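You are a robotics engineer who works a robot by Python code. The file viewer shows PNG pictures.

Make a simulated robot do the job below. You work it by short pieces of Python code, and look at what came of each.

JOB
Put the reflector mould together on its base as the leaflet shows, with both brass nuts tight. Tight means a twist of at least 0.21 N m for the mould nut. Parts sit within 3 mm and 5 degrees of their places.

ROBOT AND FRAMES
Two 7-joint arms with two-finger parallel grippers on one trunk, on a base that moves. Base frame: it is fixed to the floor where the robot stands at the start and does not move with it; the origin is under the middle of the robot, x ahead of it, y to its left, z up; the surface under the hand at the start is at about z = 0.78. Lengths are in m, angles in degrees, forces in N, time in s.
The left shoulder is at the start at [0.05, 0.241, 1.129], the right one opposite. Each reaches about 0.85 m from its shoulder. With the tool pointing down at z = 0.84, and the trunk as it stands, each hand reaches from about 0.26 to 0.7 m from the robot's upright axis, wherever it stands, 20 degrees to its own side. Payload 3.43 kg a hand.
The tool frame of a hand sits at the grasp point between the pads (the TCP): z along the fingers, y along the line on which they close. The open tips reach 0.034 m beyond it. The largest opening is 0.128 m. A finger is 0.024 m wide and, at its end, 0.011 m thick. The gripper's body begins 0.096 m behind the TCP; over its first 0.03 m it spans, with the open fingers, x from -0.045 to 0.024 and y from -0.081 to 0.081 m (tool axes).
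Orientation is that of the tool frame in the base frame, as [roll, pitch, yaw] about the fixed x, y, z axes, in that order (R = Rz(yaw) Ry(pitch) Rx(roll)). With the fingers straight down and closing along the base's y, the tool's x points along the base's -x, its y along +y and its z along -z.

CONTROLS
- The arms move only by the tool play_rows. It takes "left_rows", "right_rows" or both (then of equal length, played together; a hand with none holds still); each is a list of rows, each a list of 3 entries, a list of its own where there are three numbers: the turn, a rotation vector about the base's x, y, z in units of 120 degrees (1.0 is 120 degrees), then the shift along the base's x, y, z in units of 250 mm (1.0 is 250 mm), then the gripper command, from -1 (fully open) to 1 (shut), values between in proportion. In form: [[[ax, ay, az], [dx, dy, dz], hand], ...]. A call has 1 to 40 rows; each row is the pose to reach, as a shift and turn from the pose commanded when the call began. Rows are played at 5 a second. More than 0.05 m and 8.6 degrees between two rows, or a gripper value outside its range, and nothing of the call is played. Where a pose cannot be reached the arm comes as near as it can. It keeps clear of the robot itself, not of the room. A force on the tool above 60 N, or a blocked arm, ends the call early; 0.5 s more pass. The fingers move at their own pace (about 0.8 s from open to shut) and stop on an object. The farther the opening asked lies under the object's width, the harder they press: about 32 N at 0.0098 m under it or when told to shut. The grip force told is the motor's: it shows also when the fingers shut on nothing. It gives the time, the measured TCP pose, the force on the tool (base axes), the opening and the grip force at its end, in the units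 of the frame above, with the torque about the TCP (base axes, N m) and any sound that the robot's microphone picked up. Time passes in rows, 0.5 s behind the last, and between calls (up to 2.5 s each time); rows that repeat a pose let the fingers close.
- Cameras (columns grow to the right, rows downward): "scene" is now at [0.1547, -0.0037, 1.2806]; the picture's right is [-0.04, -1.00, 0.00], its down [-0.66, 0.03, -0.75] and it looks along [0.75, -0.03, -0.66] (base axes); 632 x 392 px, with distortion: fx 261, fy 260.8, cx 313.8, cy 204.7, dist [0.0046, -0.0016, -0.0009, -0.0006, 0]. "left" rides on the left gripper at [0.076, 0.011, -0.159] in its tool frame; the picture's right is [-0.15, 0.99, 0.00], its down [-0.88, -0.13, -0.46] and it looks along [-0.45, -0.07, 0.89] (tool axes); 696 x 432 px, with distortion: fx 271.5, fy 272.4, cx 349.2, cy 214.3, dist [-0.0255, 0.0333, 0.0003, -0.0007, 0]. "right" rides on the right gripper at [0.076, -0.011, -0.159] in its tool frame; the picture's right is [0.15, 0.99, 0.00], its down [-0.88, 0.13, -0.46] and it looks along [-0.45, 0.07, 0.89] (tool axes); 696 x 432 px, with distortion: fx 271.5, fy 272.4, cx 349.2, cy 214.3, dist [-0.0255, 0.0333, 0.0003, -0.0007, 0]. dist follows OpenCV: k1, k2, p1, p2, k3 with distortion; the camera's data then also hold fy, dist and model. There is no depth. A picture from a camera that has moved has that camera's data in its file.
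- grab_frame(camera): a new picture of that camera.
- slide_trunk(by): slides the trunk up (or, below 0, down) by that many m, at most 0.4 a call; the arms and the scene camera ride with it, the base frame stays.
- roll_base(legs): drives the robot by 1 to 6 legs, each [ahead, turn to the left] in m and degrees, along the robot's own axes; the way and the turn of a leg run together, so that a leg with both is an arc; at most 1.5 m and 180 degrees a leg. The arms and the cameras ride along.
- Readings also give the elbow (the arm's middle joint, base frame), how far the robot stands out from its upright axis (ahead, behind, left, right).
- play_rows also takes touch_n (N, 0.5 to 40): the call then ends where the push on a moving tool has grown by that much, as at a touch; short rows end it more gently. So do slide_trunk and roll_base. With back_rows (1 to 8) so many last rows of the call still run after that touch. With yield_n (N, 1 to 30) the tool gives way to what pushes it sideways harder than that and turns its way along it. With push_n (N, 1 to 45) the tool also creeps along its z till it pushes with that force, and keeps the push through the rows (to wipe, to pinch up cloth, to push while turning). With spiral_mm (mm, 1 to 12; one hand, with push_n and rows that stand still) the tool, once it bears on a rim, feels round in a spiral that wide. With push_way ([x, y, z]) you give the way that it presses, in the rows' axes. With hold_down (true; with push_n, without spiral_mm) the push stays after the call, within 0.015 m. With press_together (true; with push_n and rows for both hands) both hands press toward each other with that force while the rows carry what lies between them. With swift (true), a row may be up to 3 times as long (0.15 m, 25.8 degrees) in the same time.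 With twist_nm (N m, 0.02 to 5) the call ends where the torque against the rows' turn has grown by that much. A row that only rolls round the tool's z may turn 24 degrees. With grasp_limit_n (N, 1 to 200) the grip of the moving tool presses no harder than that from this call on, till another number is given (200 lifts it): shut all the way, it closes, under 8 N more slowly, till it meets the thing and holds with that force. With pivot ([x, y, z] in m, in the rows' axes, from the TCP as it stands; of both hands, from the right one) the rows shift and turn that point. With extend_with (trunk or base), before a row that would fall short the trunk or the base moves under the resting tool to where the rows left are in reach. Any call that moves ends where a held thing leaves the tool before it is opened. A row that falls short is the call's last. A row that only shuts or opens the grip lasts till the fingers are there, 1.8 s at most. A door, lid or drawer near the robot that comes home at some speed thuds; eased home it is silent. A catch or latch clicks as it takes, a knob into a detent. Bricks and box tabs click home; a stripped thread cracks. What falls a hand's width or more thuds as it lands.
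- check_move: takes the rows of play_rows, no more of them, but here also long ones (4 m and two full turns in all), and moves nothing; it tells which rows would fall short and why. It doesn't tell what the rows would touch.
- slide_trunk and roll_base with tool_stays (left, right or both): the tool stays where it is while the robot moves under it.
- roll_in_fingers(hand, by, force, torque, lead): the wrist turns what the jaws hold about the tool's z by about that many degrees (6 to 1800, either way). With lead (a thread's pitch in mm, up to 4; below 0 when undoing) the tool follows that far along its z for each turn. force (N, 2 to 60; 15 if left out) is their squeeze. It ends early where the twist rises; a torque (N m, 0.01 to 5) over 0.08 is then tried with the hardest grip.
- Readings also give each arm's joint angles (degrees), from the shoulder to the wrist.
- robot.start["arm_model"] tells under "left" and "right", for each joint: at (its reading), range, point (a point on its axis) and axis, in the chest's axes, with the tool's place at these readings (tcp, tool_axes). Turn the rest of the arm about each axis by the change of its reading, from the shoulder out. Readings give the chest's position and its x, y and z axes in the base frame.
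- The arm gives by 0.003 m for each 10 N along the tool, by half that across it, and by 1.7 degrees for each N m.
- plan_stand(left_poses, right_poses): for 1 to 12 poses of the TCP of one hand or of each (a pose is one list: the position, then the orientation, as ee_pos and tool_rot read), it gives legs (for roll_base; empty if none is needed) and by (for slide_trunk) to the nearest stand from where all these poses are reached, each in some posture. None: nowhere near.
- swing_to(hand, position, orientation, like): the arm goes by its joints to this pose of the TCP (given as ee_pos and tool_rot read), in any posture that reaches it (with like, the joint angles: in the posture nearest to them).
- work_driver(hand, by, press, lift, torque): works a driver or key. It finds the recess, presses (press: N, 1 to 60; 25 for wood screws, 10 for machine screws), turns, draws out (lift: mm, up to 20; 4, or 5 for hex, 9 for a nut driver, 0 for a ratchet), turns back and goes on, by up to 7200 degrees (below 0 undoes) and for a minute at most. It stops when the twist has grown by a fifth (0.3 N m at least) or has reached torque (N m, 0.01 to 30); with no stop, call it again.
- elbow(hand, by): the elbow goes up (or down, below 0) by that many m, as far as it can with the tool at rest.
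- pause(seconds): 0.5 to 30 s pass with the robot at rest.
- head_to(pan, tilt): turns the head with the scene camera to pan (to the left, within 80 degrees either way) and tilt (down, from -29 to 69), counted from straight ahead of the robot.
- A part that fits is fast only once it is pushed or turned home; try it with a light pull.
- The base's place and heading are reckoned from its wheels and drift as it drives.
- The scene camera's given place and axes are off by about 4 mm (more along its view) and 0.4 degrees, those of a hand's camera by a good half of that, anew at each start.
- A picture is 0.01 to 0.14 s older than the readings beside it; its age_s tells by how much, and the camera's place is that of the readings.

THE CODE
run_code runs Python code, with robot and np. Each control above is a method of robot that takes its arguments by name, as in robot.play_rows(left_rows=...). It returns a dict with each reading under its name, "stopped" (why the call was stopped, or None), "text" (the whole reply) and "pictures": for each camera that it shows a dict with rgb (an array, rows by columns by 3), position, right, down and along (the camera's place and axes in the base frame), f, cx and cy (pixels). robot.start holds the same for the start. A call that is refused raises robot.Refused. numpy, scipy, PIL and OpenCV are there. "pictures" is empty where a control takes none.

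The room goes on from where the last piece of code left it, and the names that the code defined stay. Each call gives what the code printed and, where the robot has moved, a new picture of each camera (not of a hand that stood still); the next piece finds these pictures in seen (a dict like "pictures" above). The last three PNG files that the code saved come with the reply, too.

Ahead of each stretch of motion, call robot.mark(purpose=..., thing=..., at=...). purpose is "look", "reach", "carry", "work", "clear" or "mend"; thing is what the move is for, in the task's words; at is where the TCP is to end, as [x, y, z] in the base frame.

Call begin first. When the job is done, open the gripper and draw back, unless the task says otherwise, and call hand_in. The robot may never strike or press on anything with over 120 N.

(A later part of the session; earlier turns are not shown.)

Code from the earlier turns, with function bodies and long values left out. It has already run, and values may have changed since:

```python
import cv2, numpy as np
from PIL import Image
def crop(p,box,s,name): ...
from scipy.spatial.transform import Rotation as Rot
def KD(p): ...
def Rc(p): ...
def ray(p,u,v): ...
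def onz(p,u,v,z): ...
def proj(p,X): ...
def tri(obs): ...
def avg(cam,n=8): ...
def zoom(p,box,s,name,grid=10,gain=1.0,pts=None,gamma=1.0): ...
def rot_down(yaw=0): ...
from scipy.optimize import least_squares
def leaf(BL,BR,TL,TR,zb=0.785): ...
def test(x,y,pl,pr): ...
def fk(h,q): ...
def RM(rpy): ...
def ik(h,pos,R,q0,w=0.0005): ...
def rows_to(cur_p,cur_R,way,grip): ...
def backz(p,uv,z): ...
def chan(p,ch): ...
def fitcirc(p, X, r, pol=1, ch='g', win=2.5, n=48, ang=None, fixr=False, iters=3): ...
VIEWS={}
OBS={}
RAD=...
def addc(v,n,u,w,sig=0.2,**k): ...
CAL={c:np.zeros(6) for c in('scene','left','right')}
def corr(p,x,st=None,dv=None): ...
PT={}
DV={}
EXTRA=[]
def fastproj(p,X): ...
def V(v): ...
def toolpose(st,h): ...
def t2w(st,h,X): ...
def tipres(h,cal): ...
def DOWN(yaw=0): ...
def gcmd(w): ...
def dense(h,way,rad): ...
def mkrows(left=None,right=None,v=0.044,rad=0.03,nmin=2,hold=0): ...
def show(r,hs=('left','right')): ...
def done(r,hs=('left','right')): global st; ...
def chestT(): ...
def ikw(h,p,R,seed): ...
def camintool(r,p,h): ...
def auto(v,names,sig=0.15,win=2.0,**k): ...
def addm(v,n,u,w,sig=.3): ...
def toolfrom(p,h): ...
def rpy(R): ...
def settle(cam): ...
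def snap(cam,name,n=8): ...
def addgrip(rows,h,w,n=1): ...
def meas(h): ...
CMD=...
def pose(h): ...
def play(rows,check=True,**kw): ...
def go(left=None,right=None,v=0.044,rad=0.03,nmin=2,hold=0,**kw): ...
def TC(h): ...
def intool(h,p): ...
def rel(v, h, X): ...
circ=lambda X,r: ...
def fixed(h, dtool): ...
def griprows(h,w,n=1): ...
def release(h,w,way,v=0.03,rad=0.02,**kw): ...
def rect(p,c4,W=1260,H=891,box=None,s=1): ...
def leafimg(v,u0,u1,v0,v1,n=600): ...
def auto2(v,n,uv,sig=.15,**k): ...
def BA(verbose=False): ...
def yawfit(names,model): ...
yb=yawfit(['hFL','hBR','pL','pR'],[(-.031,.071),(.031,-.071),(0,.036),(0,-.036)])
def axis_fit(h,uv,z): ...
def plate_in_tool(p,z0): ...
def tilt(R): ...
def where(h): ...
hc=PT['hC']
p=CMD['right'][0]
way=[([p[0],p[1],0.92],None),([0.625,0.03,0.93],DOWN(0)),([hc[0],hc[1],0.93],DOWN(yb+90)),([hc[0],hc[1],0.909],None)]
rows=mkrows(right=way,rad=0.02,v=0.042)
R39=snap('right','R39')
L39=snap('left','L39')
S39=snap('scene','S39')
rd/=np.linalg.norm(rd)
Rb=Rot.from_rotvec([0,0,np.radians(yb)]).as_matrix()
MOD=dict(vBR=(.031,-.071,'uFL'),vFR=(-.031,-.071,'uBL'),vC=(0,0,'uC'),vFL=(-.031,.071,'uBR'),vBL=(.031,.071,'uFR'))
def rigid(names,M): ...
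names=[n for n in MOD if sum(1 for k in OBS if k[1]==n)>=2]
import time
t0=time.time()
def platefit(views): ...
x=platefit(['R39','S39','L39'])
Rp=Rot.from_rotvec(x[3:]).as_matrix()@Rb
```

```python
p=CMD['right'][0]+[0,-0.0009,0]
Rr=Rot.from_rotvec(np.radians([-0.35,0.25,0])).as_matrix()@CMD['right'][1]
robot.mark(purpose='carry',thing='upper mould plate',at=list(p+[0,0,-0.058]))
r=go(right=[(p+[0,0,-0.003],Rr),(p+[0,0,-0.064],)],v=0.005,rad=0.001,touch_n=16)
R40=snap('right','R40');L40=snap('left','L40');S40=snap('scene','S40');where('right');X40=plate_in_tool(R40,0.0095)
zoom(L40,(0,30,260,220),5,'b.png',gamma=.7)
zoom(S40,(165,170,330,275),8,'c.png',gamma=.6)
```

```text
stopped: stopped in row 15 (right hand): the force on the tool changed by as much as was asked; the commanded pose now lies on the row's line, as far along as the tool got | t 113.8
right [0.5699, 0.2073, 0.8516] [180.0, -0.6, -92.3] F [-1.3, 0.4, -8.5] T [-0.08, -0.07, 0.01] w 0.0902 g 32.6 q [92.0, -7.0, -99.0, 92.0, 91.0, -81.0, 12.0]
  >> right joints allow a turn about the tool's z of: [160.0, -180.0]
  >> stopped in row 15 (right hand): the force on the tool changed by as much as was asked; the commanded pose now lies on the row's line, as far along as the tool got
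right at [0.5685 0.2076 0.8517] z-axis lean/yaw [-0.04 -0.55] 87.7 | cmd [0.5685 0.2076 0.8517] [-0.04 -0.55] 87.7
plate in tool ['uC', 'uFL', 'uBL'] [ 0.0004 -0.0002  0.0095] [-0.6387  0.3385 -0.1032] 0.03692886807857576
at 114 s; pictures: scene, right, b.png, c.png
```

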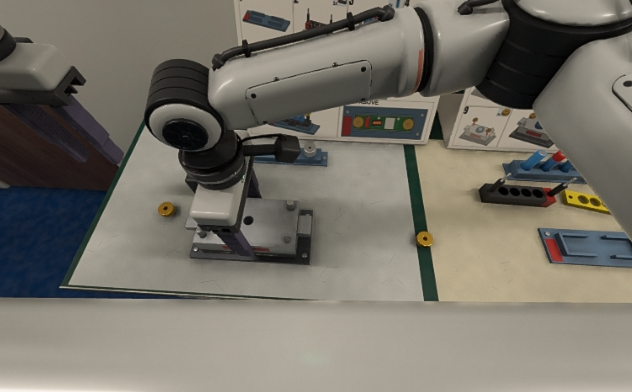

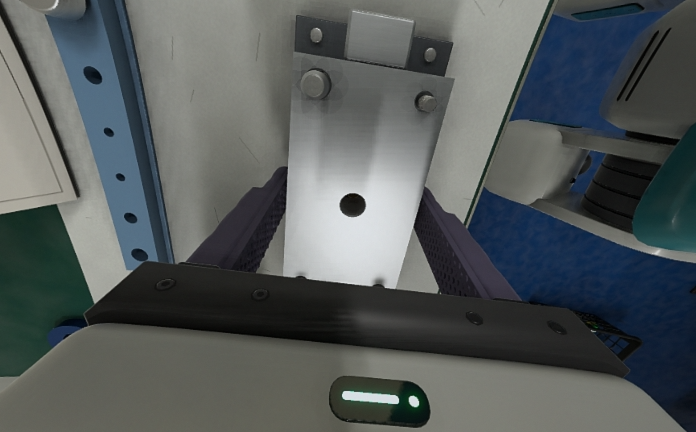

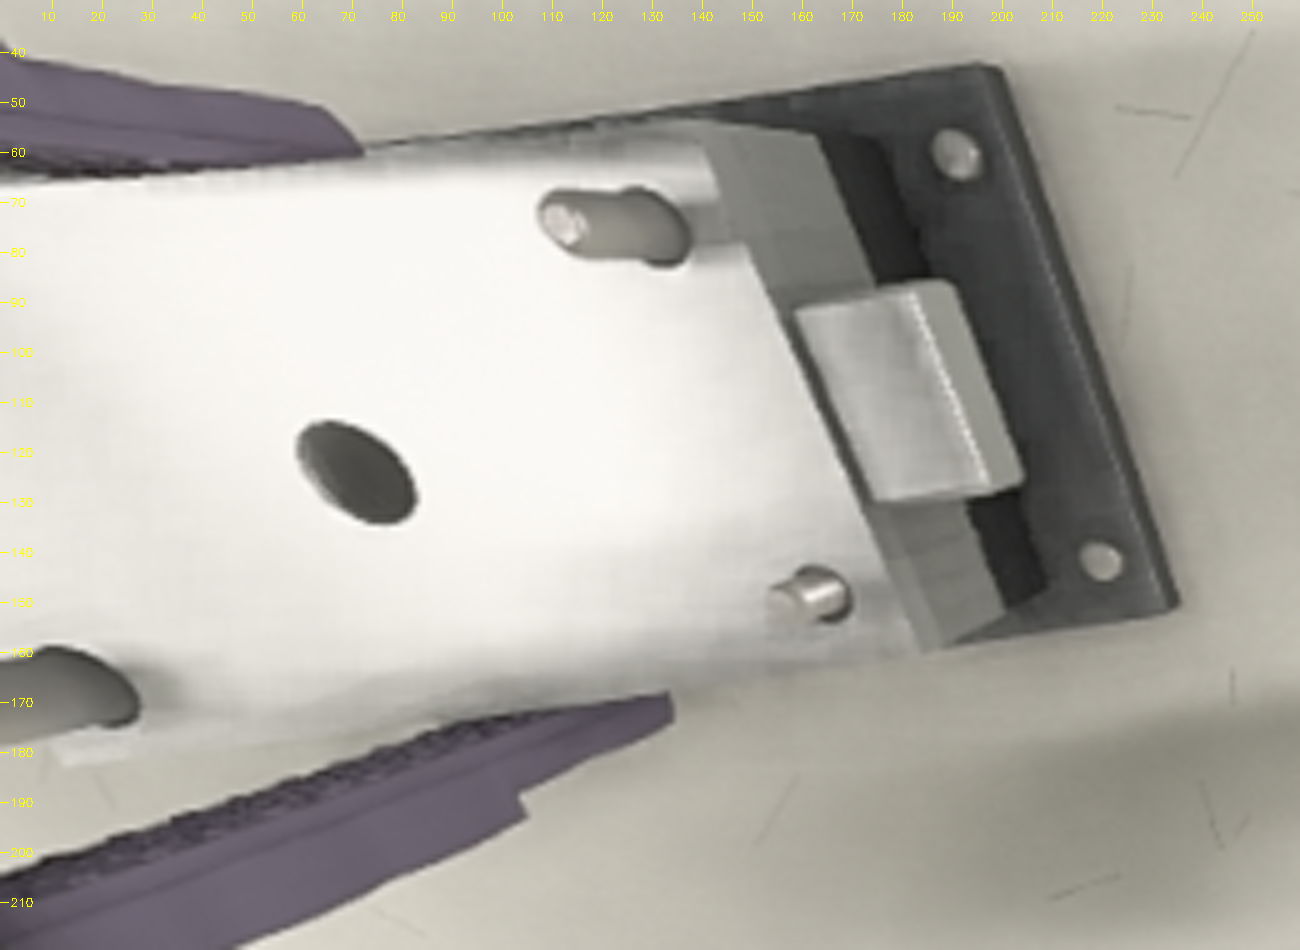

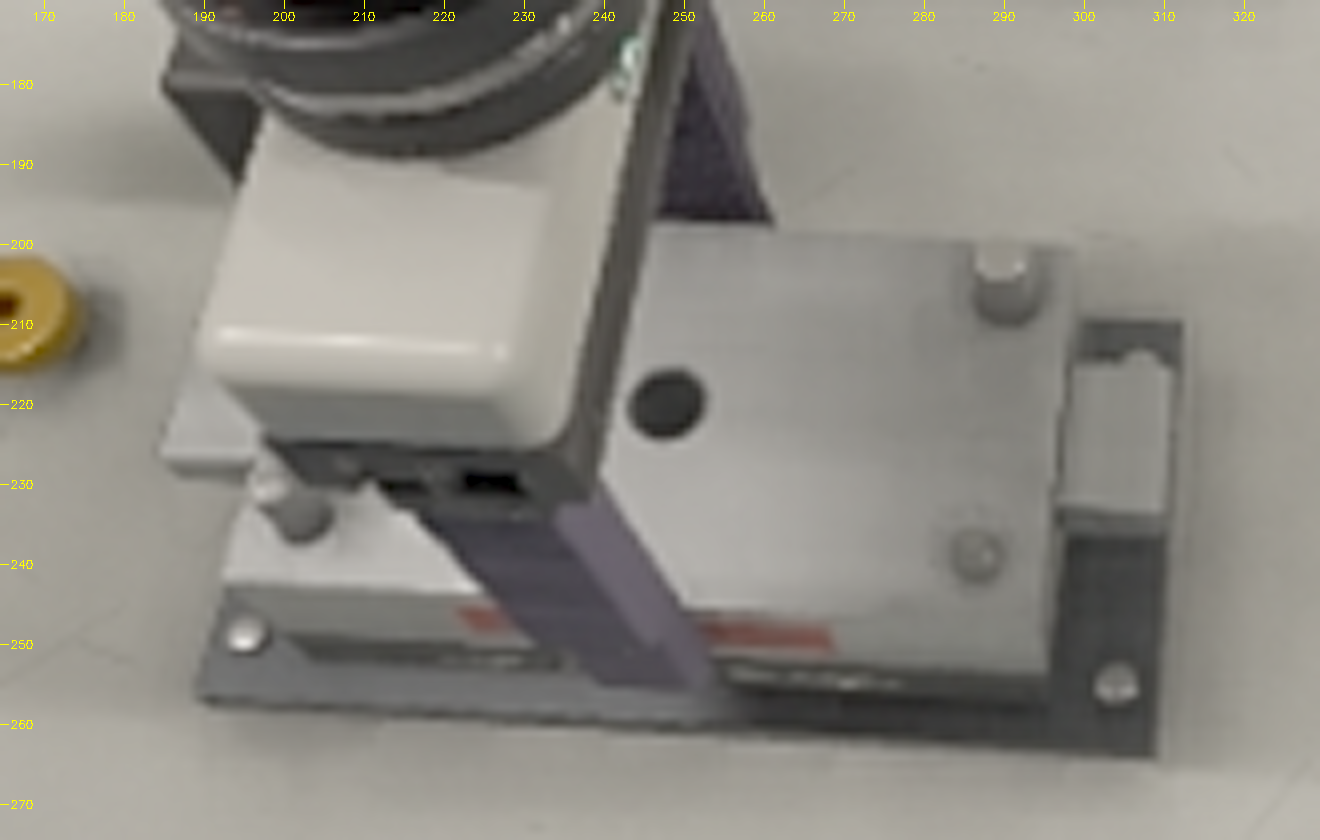

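```python
CMD['right']=(np.array([0.5692,0.2072,0.8515]),Rot.from_rotvec(np.radians([-0.35,0.1,0])).as_matrix()@DOWN(87.7))
n=PT['nutR'];p=CMD['right'][0]
robot.mark(purpose='clear',thing='upper mould plate',at=[n[0],n[1],0.865])
r=release('right',0.104,[([p[0],p[1],0.925],),([n[0],n[1]+0.03,0.92],DOWN(30),0.05),([n[0],n[1],0.905],),([n[0],n[1],0.865],)],v=0.044,rad=0.03)
R41=snap('right','R41');L41=snap('left','L41');S41=snap('scene','S41');where('right')
# light registration of a new view against the known points
def reg(v,names,win=3.0,extra={},sp=0.001,sr=0.12):
    c,s,p=VIEWS[v];DV.pop(v,None);ob=dict(extra)
    for n in names:
        f=fitcirc(V(v),PT[n],RAD[n],win=win)
        if f['rms']<0.3 and abs(f['r']/RAD[n]-1)<0.2: ob[n]=f['uv']
    X=np.array([PT[n] for n in ob]);U_=np.array([ob[n] for n in ob])
    g=lambda dv:np.r_[((fastproj(corr(p,CAL[c],None,dv),X)-U_)/0.2).ravel(),dv/np.r_[[sp]*3,[np.radians(sr)]*3]]
    so=least_squares(g,np.zeros(6),x_scale=1e-3,loss='soft_l1',f_scale=2);DV[v]=so.x
    print('reg',v,list(ob),'dv',np.round(so.x[:3]*1e3,1),np.round(np.degrees(so.x[3:]),2),'max res',round(np.abs(so.fun[:-6]).max()*.2,2))
RK=['rk','rk2','rk3','rk4','rk5']
reg('L41',RK+['bush','nutL'],extra=dict(scFL=(190.8,60.3),scBL=(219.7,141.8)));reg('S41',['rk','rk4','rk5','bush','nutL'])
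ff=[(V(v),*fitcirc(V(v),PT['hC']+[0,0,.032],.0087,win=3)['uv']) for v in('L41','S41')];X,res=tri(ff);print('plate centre top - hC',X-PT['hC'],res)
PT['wC']=X;RAD['wC']=.0088
print('plate thickness from table view',PT['uC'][2]-PT['nutL'][2],PT['uC'][2]-PT['hC'][2])
zoom(L41,(0,30,260,220),5,'a.png',gamma=.7)
zoom(R41,(300,130,410,220),10,'b.png',gamma=.8)
```

```text
stopped: None | t 118.0
right [0.5602, -0.1168, 0.866] [-179.8, -0.3, -150.2] F [0.4, -0.1, -1.3] T [0.0, -0.01, -0.01] w 0.0496 g 0.0 q [94.0, 59.0, -101.0, 135.0, 86.0, -83.0, 48.0]
  >> right joints allow a turn about the tool's z of: [120.0, -220.0]
right at [ 0.5605 -0.1173  0.8659] z-axis lean/yaw [-0.21 -0.38] 29.93 | cmd [ 0.5604 -0.1165  0.865 ] [-0.  0.] 30.0
reg L41 ['scFL', 'scBL', 'rk', 'rk2', 'rk3', 'rk4', 'rk5', 'bush', 'nutL'] dv [-0.5  0.  -0. ] [-0.04 -0.01 -0.14] max res 0.17
reg S41 ['rk', 'rk4', 'rk5', 'bush', 'nutL'] dv [ 0.2  0.1 -0.2] [ 0.01  0.01 -0.03] max res 0.11
plate centre top - hC [ 0.0007 -0.0005  0.0328] [array([-0., -0.]), array([ 0., -0.])]
plate thickness from table view 0.018135149172289644 0.003089511946958279
at 118 s; pictures: scene, right, a.png, b.png
```

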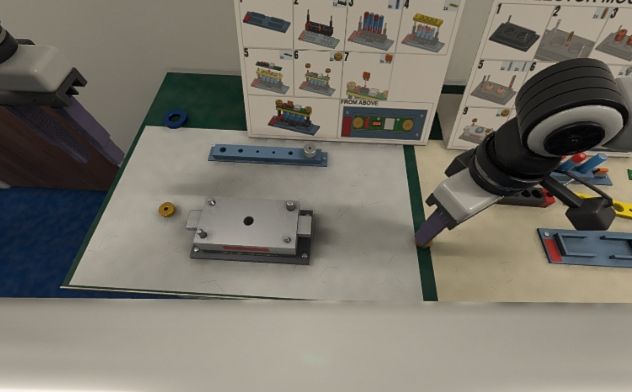

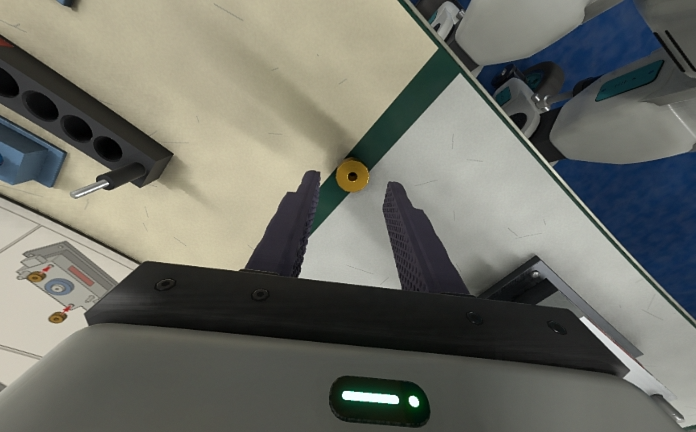

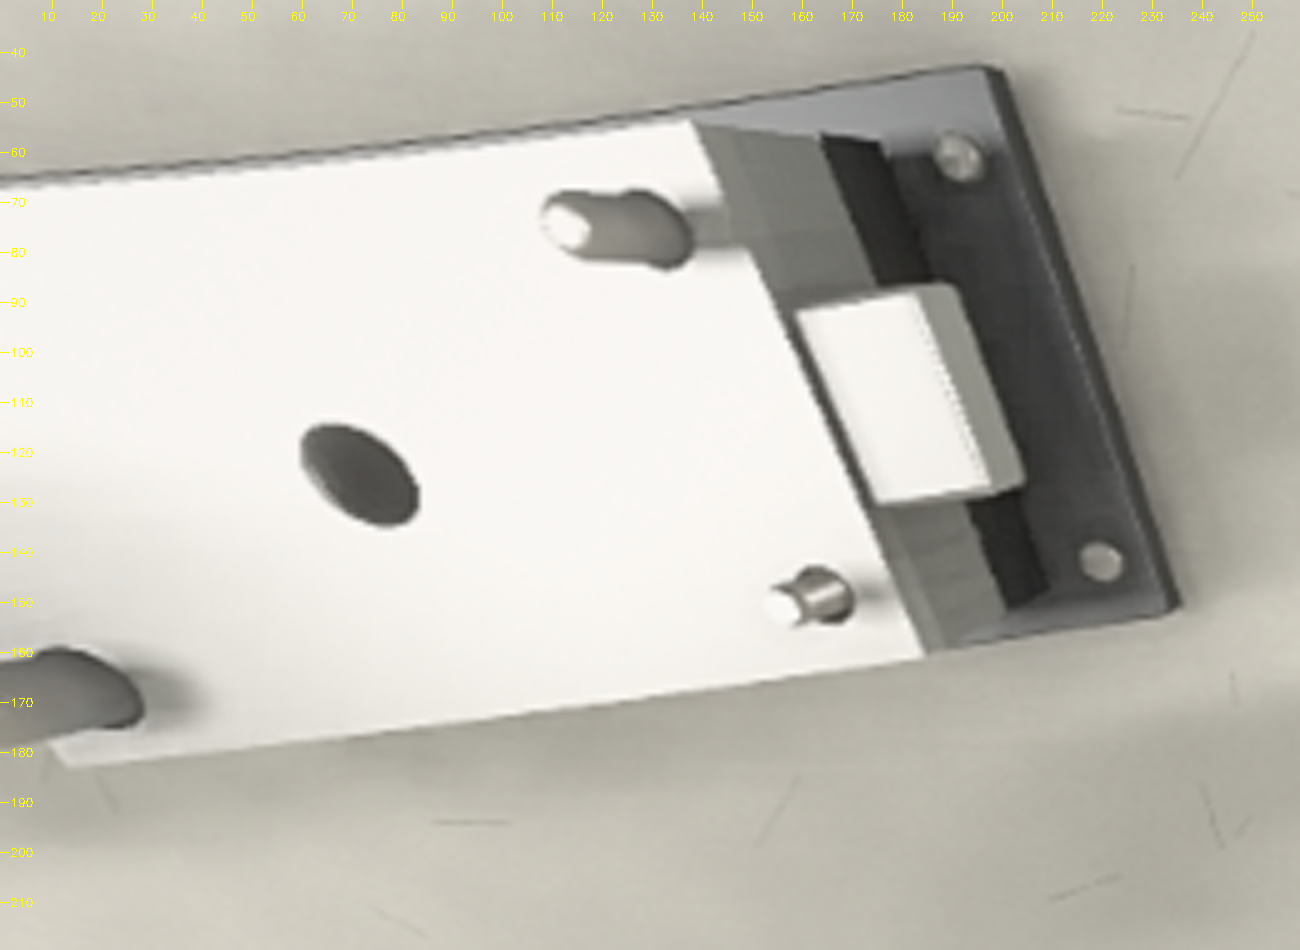

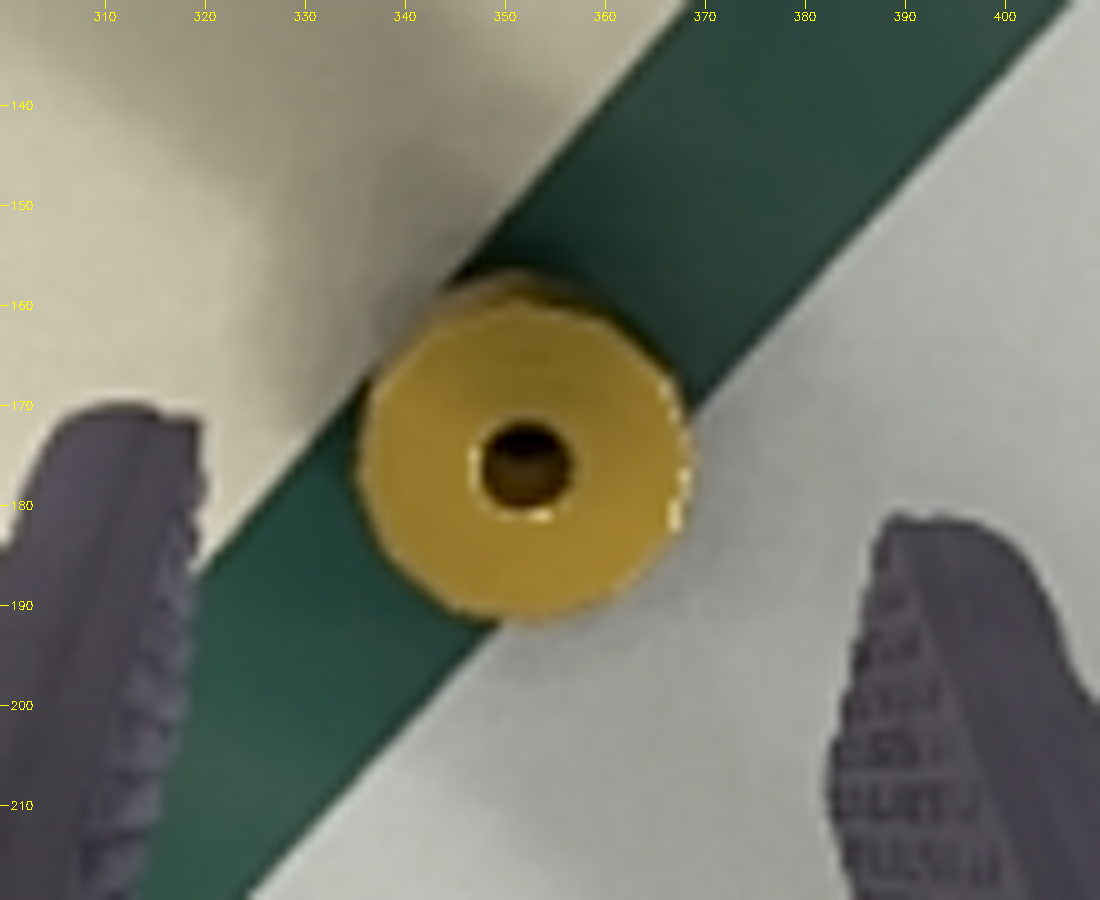

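```python
b=PT['bush'];print(b,PT['rk'])
ims=[]
for v in('L41','L28','R13'):
    p=V(v);u=proj(p,b)[0];s=9 if v!='R13' else 5;h=int(225/s)
    pts=np.r_[proj(p,circ(b-[0,0,.001],.013)),proj(p,circ(b-[0,0,.012],.013))]
    z=zoom(p,(max(u[0]-h+(8 if v!='R13' else 0),0),u[1]-h,max(u[0]-h+(8 if v!='R13' else 0),0)+2*h,u[1]+h),s,None,pts=pts,gamma=.8);ims.append(cv2.resize(z,(450,450)))
Image.fromarray(np.hstack(ims)).save('a.png')
for v in('L28','L32','L24'):
    p=V(v);f=fitcirc(p,[*PT['ring'][:2],0.790],.0135,pol=1,ch=[-1,0,1],win=4);g=fitcirc(p,[*PT['ring'][:2],0.790],.026,pol=0,ch=[0,-1,1],win=4,ang=(-60,120));print(v,f['X'],f['r'],f['rms'],g['X'],g['r'],g['rms'])
p=V('L28');zoom(p,(450,190,520,255),12,'b.png',pts=np.r_[proj(p,circ([*PT['ring'][:2],0.790],.026)),proj(p,circ([*PT['ring'][:2],0.780],.026))],gamma=.6)
print(PT['ring'])
```

```text
[0.7546 0.105  0.8187] [0.7563 0.148  0.7986]
L28 [0.8661 0.4394 0.79  ] 0.014272038249978783 0.1697000570566302 [0.8672 0.4402 0.79  ] 0.028223324041642236 0.0860207632634617
L32 [0.8659 0.439  0.79  ] 0.014164554953253146 0.17415312259603827 [0.8669 0.4398 0.79  ] 0.028120311990578385 0.0673612764673429
L24 [0.8657 0.439  0.79  ] 0.014210471372499601 0.21212877809311126 [0.8669 0.4405 0.79  ] 0.027839708465011815 0.3028597719384371
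[0.867  0.4393 0.7888]
at 118 s; pictures: a.png, b.png
```

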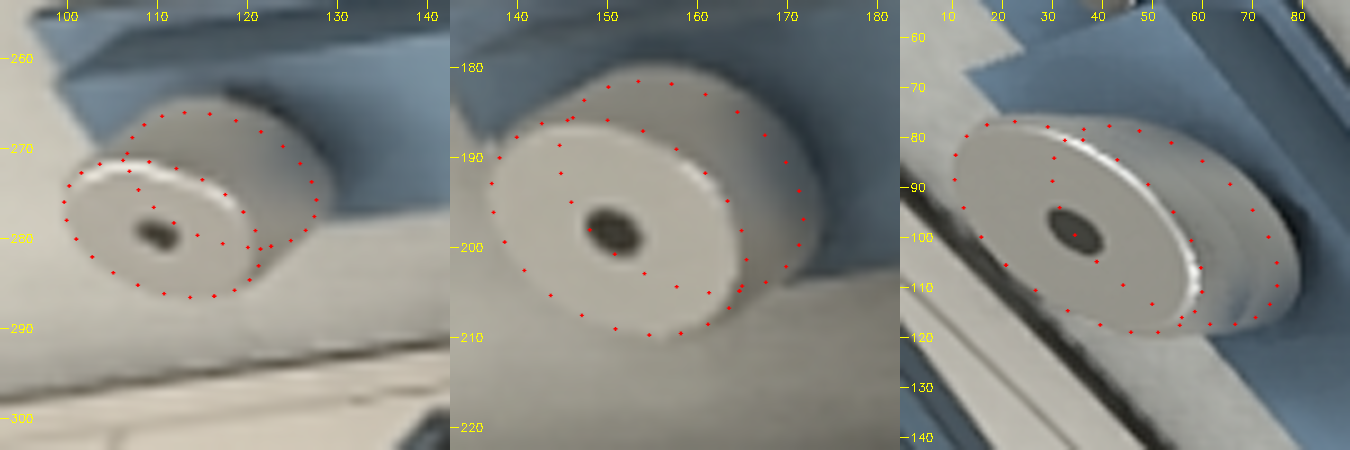

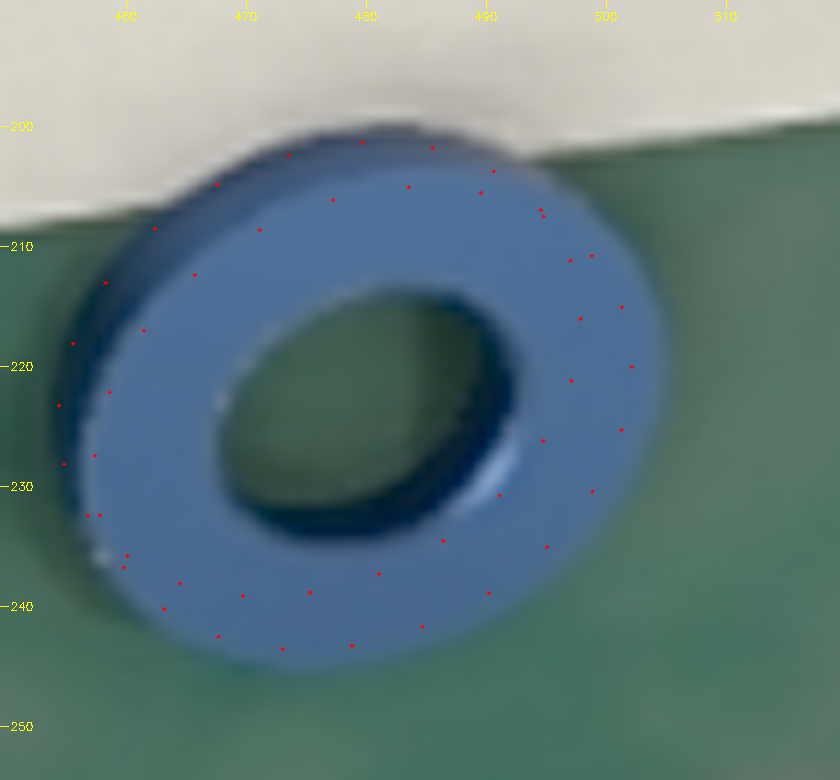

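```python
robot.mark(purpose='reach',thing='sprue bush',at=[b[0],b[1],0.868])
r=go(left=[([b[0],b[1]+0.015,0.925],DOWN(-2.4),0.042),([b[0],b[1],0.905],),([b[0],b[1],0.868],)],rad=0.03)
L42=snap('left','L42');where('left');reg('L42',RK+['bush'])
d=rel('L42','left',PT['bush'])[0];print(d)
```

```text
stopped: None | t 120.8
left [0.7573, 0.1044, 0.8648] [-179.8, -0.3, 177.9] F [0.3, 0.1, -0.4] T [-0.05, 0.0, 0.02] w 0.0427 g 0.1 q [85.0, 8.0, -87.0, 71.0, -95.0, 91.0, -120.0]
  >> left joints allow a turn about the tool's z of: [50.0, -300.0]
left at [0.7584 0.1027 0.8667] z-axis lean/yaw [-0.26 -0.11] -2.18 | cmd [0.7546 0.105  0.868 ] [0. 0.] -2.4
reg L42 ['rk', 'rk2', 'rk3', 'rk4', 'rk5', 'bush'] dv [-1.5  0.   0.2] [-0.03  0.08  0.1 ] max res 0.09
[0.0019 0.0024 0.048 ]
at 121 s; pictures: scene, left
```

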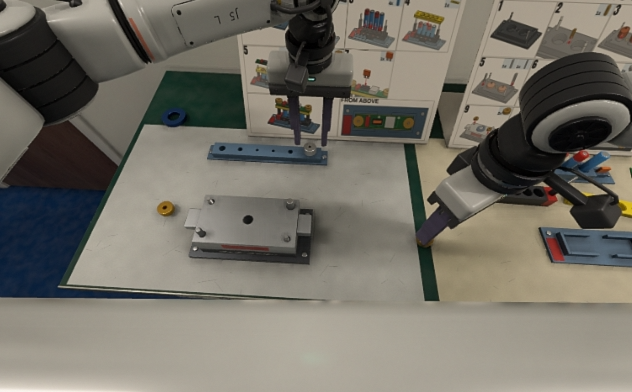

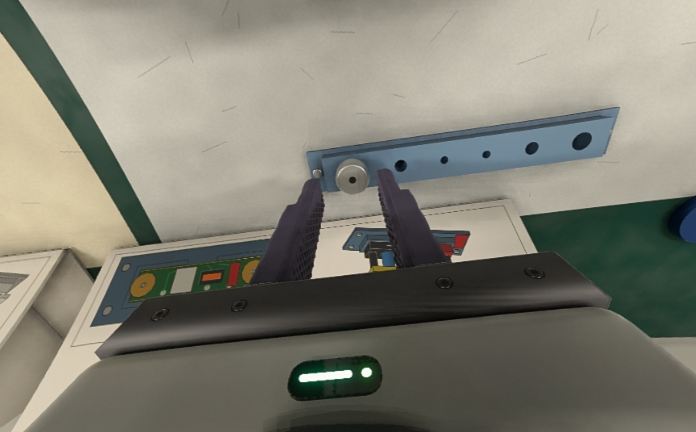

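```python
p=fixed('left',d)+[0,0,-(d[2]-0.0228)]
robot.mark(purpose='reach',thing='sprue bush',at=list(p))
r=play(addgrip(mkrows(left=[(p,None,0.038)],v=0.014,hold=1),'left',0))
assert 0.022<r['left_width']<0.028
L43=snap('left','L43');where('left');reg('L43',RK+['bush']);print('bush in tool',rel('L43','left',PT['bush']))
c=PT['wC']
robot.mark(purpose='carry',thing='sprue bush',at=[c[0],c[1],0.907])
r=go(left=[([p[0],p[1],0.935],),([c[0]-0.001,c[1]+0.001,0.935],),([c[0]-0.001,c[1]+0.001,0.907],)],rad=0.025,v=0.04)
L44=snap('left','L44');where('left')
f=fitcirc(intool('left',L44),[0,0,rel('L43','left',PT['bush'])[0,2]],.0028,win=3);print('bush hole in tool',f['X'],f['r'],f['rms'])
zoom(L44,(230,110,470,250),5,'a.png',gamma=.9,pts=proj(V('L44'),[PT[n] for n in('scFL','scFR','scBL','scBR','gFL','gBR','sBL','sFR','wC')]))
zoom(L44,(320,150,380,220),14,'b.png',gamma=.9,pts=proj(V('L44'),circ(PT['wC'],.0088)))
```

```text
stopped: None | t 122.7
left [0.7541, 0.1059, 0.8404] [-179.7, -0.3, 177.9] F [-0.5, -0.2, 0.5] T [-0.02, 0.05, -0.02] w 0.0268 g 32.2 q [82.0, 8.0, -88.0, 71.0, -97.0, 88.0, -120.0]
  >> left joints allow a turn about the tool's z of: [50.0, -310.0]
left at [0.7551 0.1047 0.8407] z-axis lean/yaw [-0.23 -0.26] -1.99 | cmd [0.7529 0.1075 0.8428] [0. 0.] -2.4
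reg L43 ['rk', 'rk2', 'rk3', 'rk4', 'rk5', 'bush'] dv [-0.8  0.7  1.1] [ 0.04  0.02 -0.04] max res 0.23
bush in tool [[-0.0006 -0.0003  0.023 ]]
stopped: None | t 125.1
left [0.5698, 0.2058, 0.9056] [-180.0, -0.4, 177.9] F [0.3, 0.2, -0.6] T [-0.02, 0.02, -0.03] w 0.0268 g 31.7 q [85.0, 37.0, -82.0, 127.0, -90.0, 96.0, -92.0]
  >> left joints allow a turn about the tool's z of: [80.0, -260.0]
left at [0.5699 0.2053 0.9058] z-axis lean/yaw [-0.22 -0.25] -1.93 | cmd [0.5684 0.2081 0.907 ] [0. 0.] -2.4
bush hole in tool [-0.0006 -0.0001  0.023 ] 0.0028566050000121395 0.11128998404230292
at 125 s; pictures: scene, left, a.png, b.png
```

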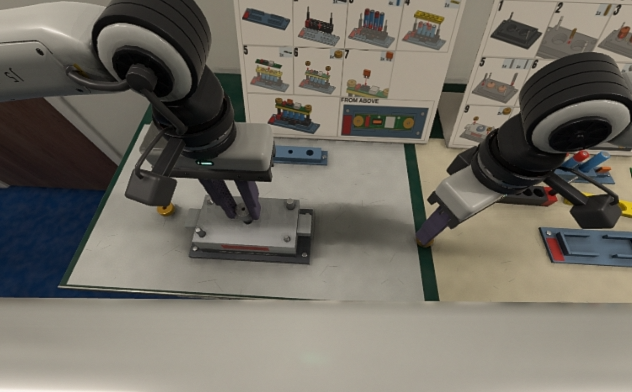

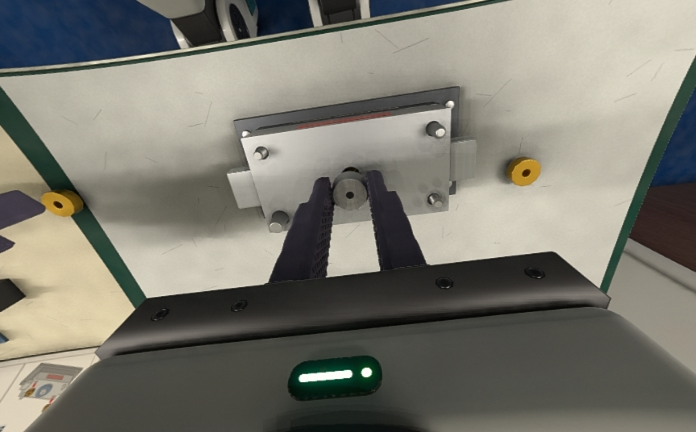

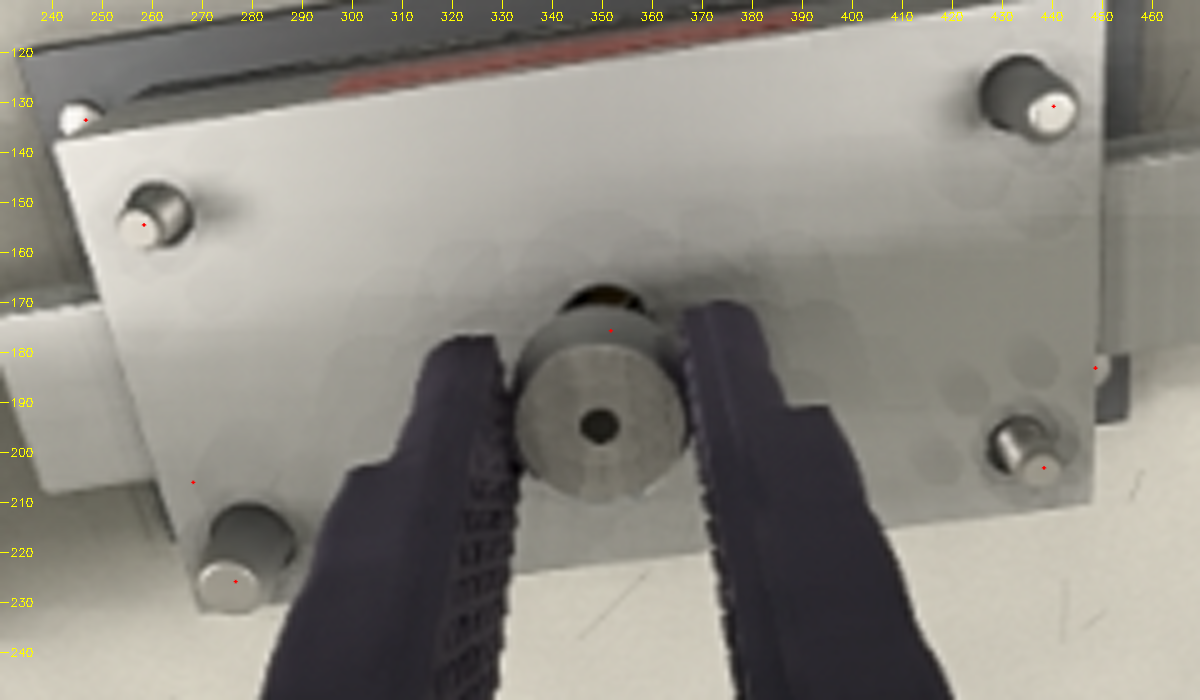

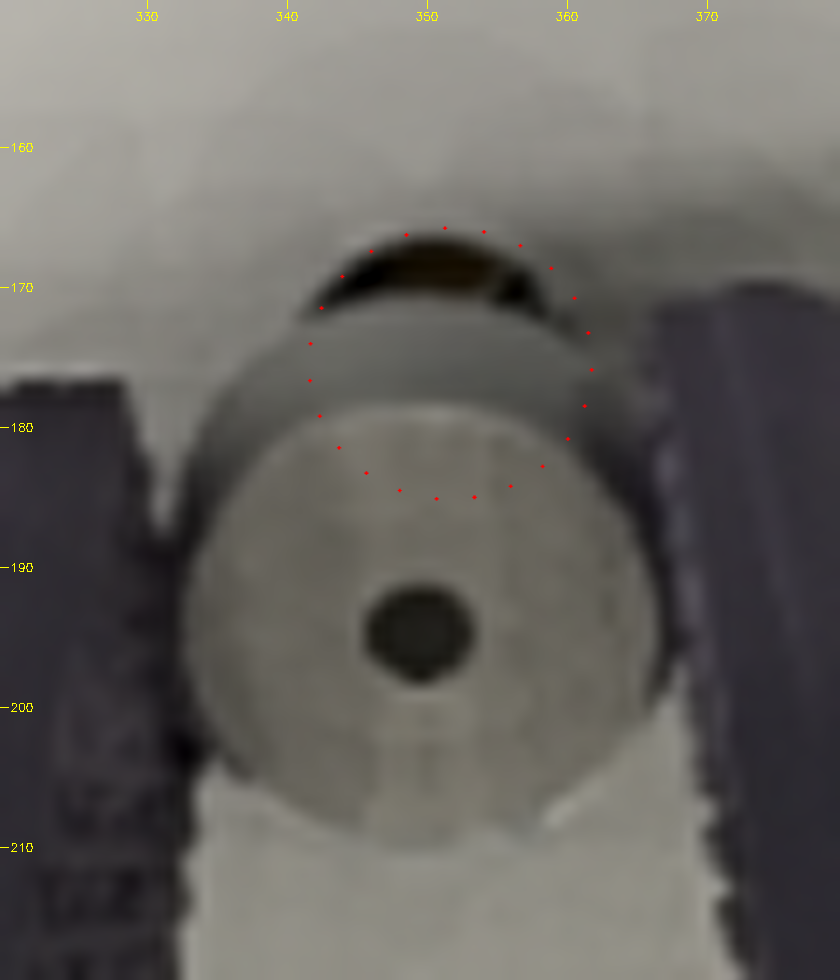

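```python
fw=fitcirc(V('L44'),onz(V('L44'),350.3,176.3,PT['wC'][2]),.0088,ang=(125,235),fixr=True,win=1.5);print(fw['uv'],fw['rms'])
reg('L44',['nutL','nutR'],extra=dict(sFR=(257.4,155.4),sBL=(438.0,203.4),wC=fw['uv']))
d=rel('L44','left',PT['wC'])[0]-[f['X'][0],f['X'][1],0];print(d)
p=fixed('left',d);dz=d[2]-0.039
robot.mark(purpose='carry',thing='sprue bush',at=list(p+[0,0,-dz]))
r=go(left=[(p+[0,0,-0.004],),(p+[0,0,-dz-0.005],)],v=0.005,rad=0.001,touch_n=10)
CMD['left']=(np.r_[p[:2],CMD['left'][0][2]],DOWN(-2.4))
L45=snap('left','L45');where('left');reg('L45',['nutL','nutR'],win=4)
print('plate in tool',rel('L45','left',PT['wC']))
zoom(L45,(300,150,400,230),10,'a.png',gamma=.9)
```

```text
[350.5067 176.2751] 0.10469249579461322
reg L44 ['sFR', 'sBL', 'wC', 'nutL', 'nutR'] dv [-0.2  0.5 -0.2] [ 0.11  0.04 -0.1 ] max res 0.47
[0.0005 0.0014 0.0626]
stopped: None | t 126.9
left [0.5693, 0.208, 0.8798] [-180.0, -0.3, 177.9] F [-0.9, 1.3, 9.3] T [0.02, 0.07, 0.0] w 0.0268 g 32.1 q [82.0, 37.0, -85.0, 127.0, -94.0, 94.0, -93.0]
  >> left joints allow a turn about the tool's z of: [80.0, -270.0]
left at [0.5694 0.2077 0.8817] z-axis lean/yaw [-0.38 -0.18] -2.0 | cmd [0.568  0.2095 0.8784] [0. 0.] -2.4
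reg L45 ['nutL', 'nutR'] dv [-0.1 -0.2 -1. ] [ 0.02  0.03 -0.04] max res 0.02
plate in tool [[-0.0005 -0.0003  0.0377]]
at 127 s; pictures: scene, left, a.png
```

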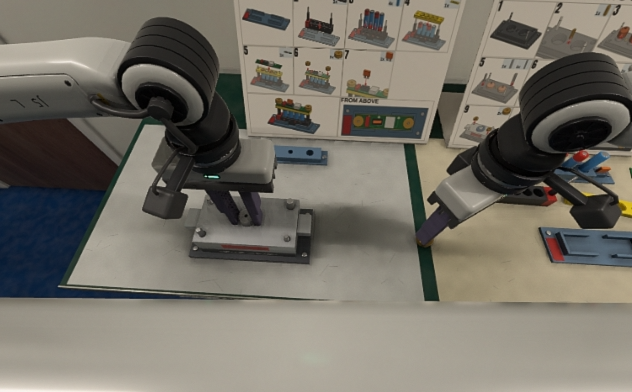

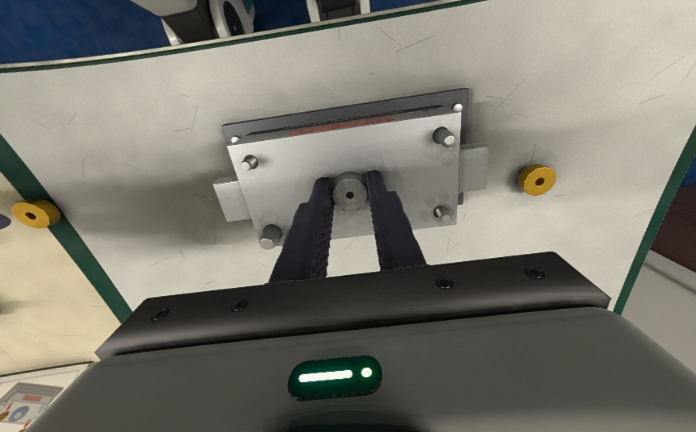

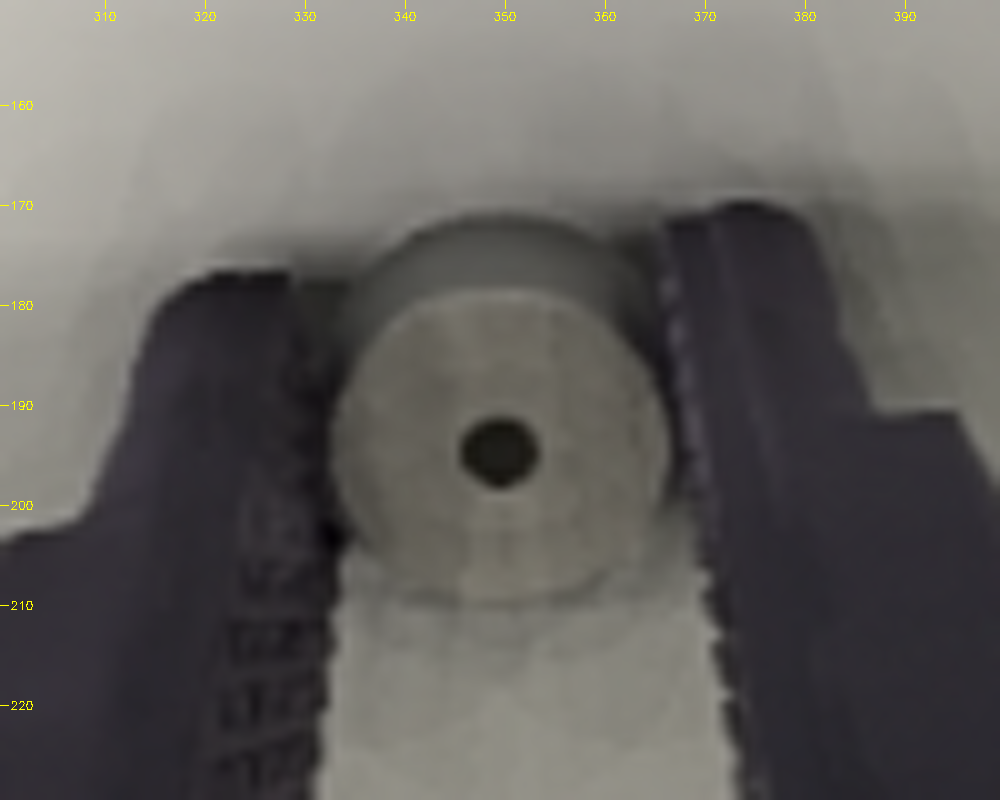

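```python
g=np.array([0.8668,0.4396]);p=CMD['left'][0]
way=[([p[0],p[1],0.93],),([g[0]-0.03,g[1]-0.015,0.905],DOWN(20),0.076),([g[0],g[1],0.89],),([g[0],g[1],0.85],)]
print(robot.check_move(**mkrows(left=way+[([g[0],g[1],0.815],)]))['text'])
robot.mark(purpose='reach',thing='blue ring',at=[g[0],g[1],0.85])
r=release('left',0.038,way,v=0.044,rad=0.03)
L46=snap('left','L46');S46=snap('scene','S46');where('left')
f=fitcirc(V('L46'),[*g,0.790],.028,pol=0,ch=[0,-1,1],win=5);print(f['X'],f['r'],f['rms'])
f1=fitcirc(V('L46'),[*g,0.790],.014,pol=1,ch=[-1,0,1],win=5);print(f1['X'],f1['r'],f1['rms'])
zoom(L46,(290,130,410,230),10,'a.png',gamma=.7,pts=f['E'])
```

```text
every row is in reach
stopped: None | t 131.3
left [0.8675, 0.4366, 0.8493] [-179.7, -0.2, -160.0] F [0.0, -0.1, 0.4] T [0.04, 0.01, 0.01] w 0.0763 g 0.0 q [83.0, 29.0, -82.0, 40.0, -98.0, 88.0, -150.0]
  >> left joints allow a turn about the tool's z of: [20.0, -320.0]
left at [0.8662 0.437  0.8502] z-axis lean/yaw [-0.07 -0.38] 20.18 | cmd [0.8668 0.4396 0.85  ] [-0.  0.] 20.0
[0.8657 0.4388 0.79  ] 0.028217007402006167 0.09106976398064191
[0.8652 0.4387 0.79  ] 0.014426618513623646 0.2625248637638214
at 131 s; pictures: scene, left, a.png
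```

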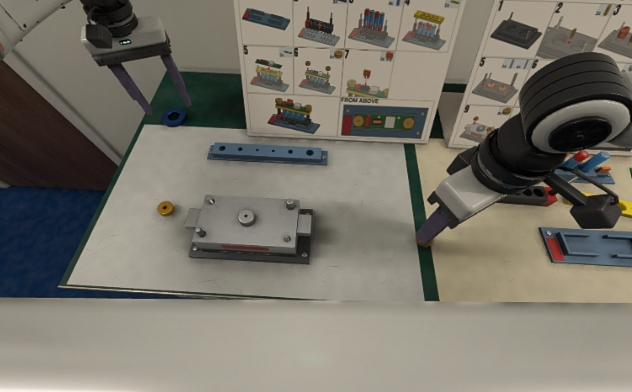

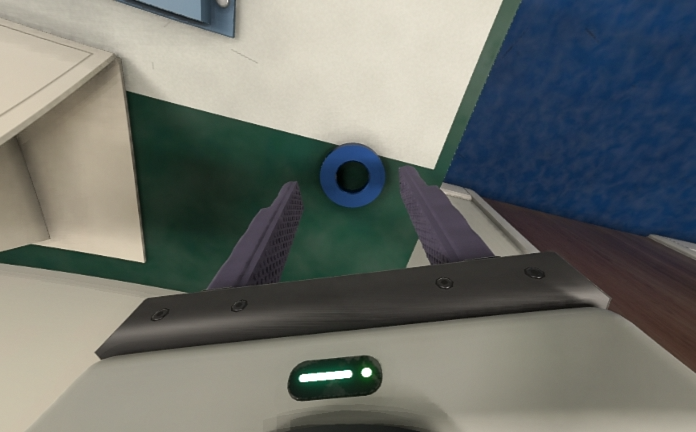

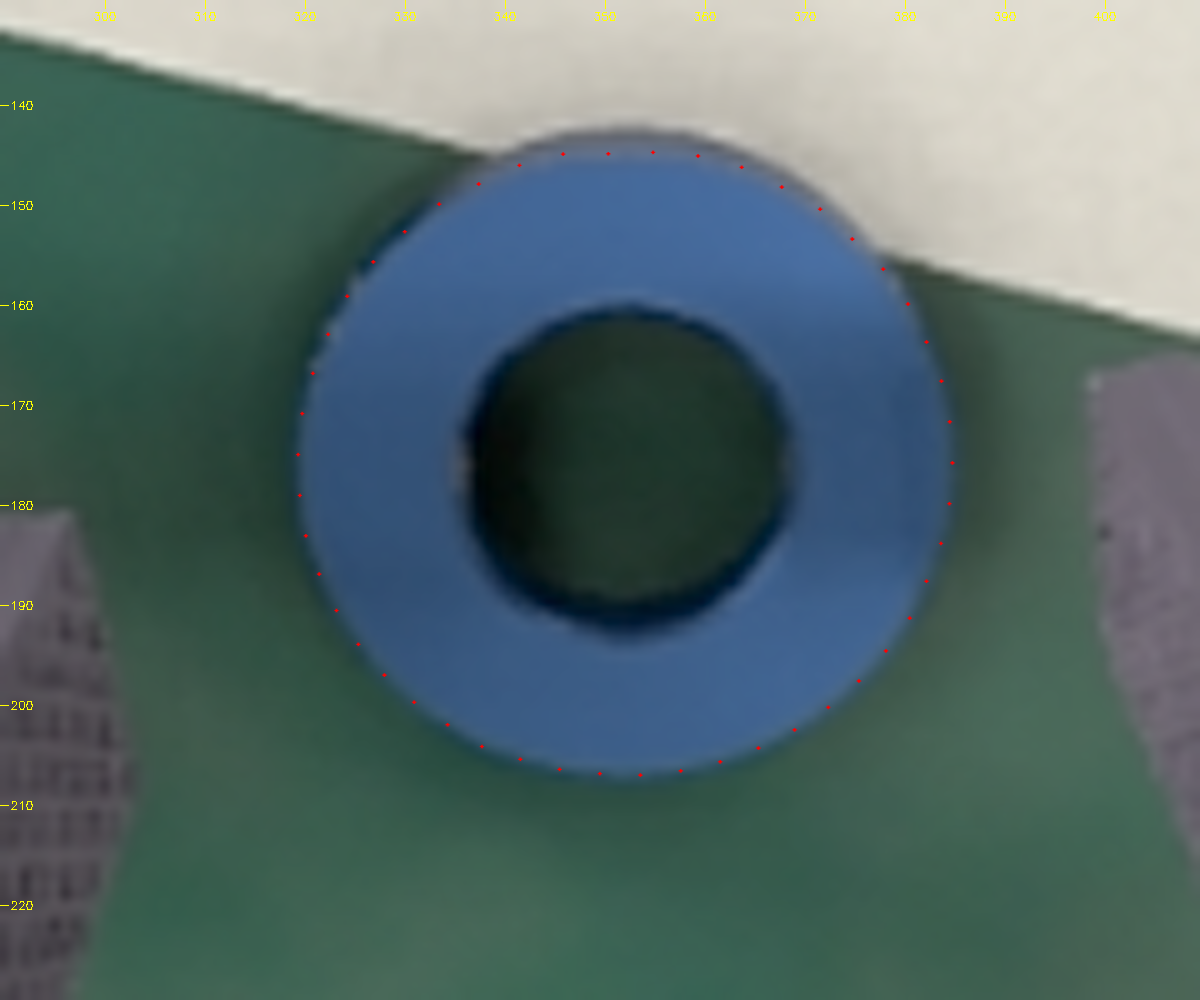

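```python
d=rel('L46','left',f['X'])[0];print(d)
mp,mR=meas('left');dw=mR@d
p=CMD['left'][0]+[dw[0],dw[1],-0.0325]
robot.mark(purpose='reach',thing='blue ring',at=list(p))
r=play(addgrip(mkrows(left=[(p,None,0.07)],v=0.014,hold=1),'left',0))
L47=snap('left','L47');where('left')
f=fitcirc(intool('left',L47),[0,0,0.027],.028,pol=0,ch=[0,-1,1],win=5);print(f['X'],f['r'],f['rms'])
f1=fitcirc(intool('left',L47),[0,0,0.027],.014,pol=1,ch=[-1,0,1],win=5);print(f1['X'],f1['r'],f1['rms'])
zoom(L47,(280,130,420,245),9,'a.png',gamma=.7,pts=f['E'])
```

```text
[-0.0004  0.0022  0.0602]
stopped: None | t 133.8
left [0.8672, 0.4391, 0.8149] [-179.7, -0.2, -159.9] F [0.1, -0.5, 0.6] T [-0.01, -0.04, 0.0] w 0.0549 g 32.1 q [80.0, 28.0, -82.0, 37.0, -98.0, 85.0, -152.0]
  >> left joints allow a turn about the tool's z of: [20.0, -320.0]
left at [0.8684 0.4392 0.816 ] z-axis lean/yaw [-0.12 -0.35] 20.21 | cmd [0.8663 0.4414 0.8175] [-0.  0.] 20.0
[ 0.0007 -0.0001  0.027 ] 0.02824972872357825 0.15406785489031413
[ 0.0013 -0.0001  0.027 ] 0.014405883176362065 0.22055710126135541
at 134 s; pictures: scene, left, a.png
```

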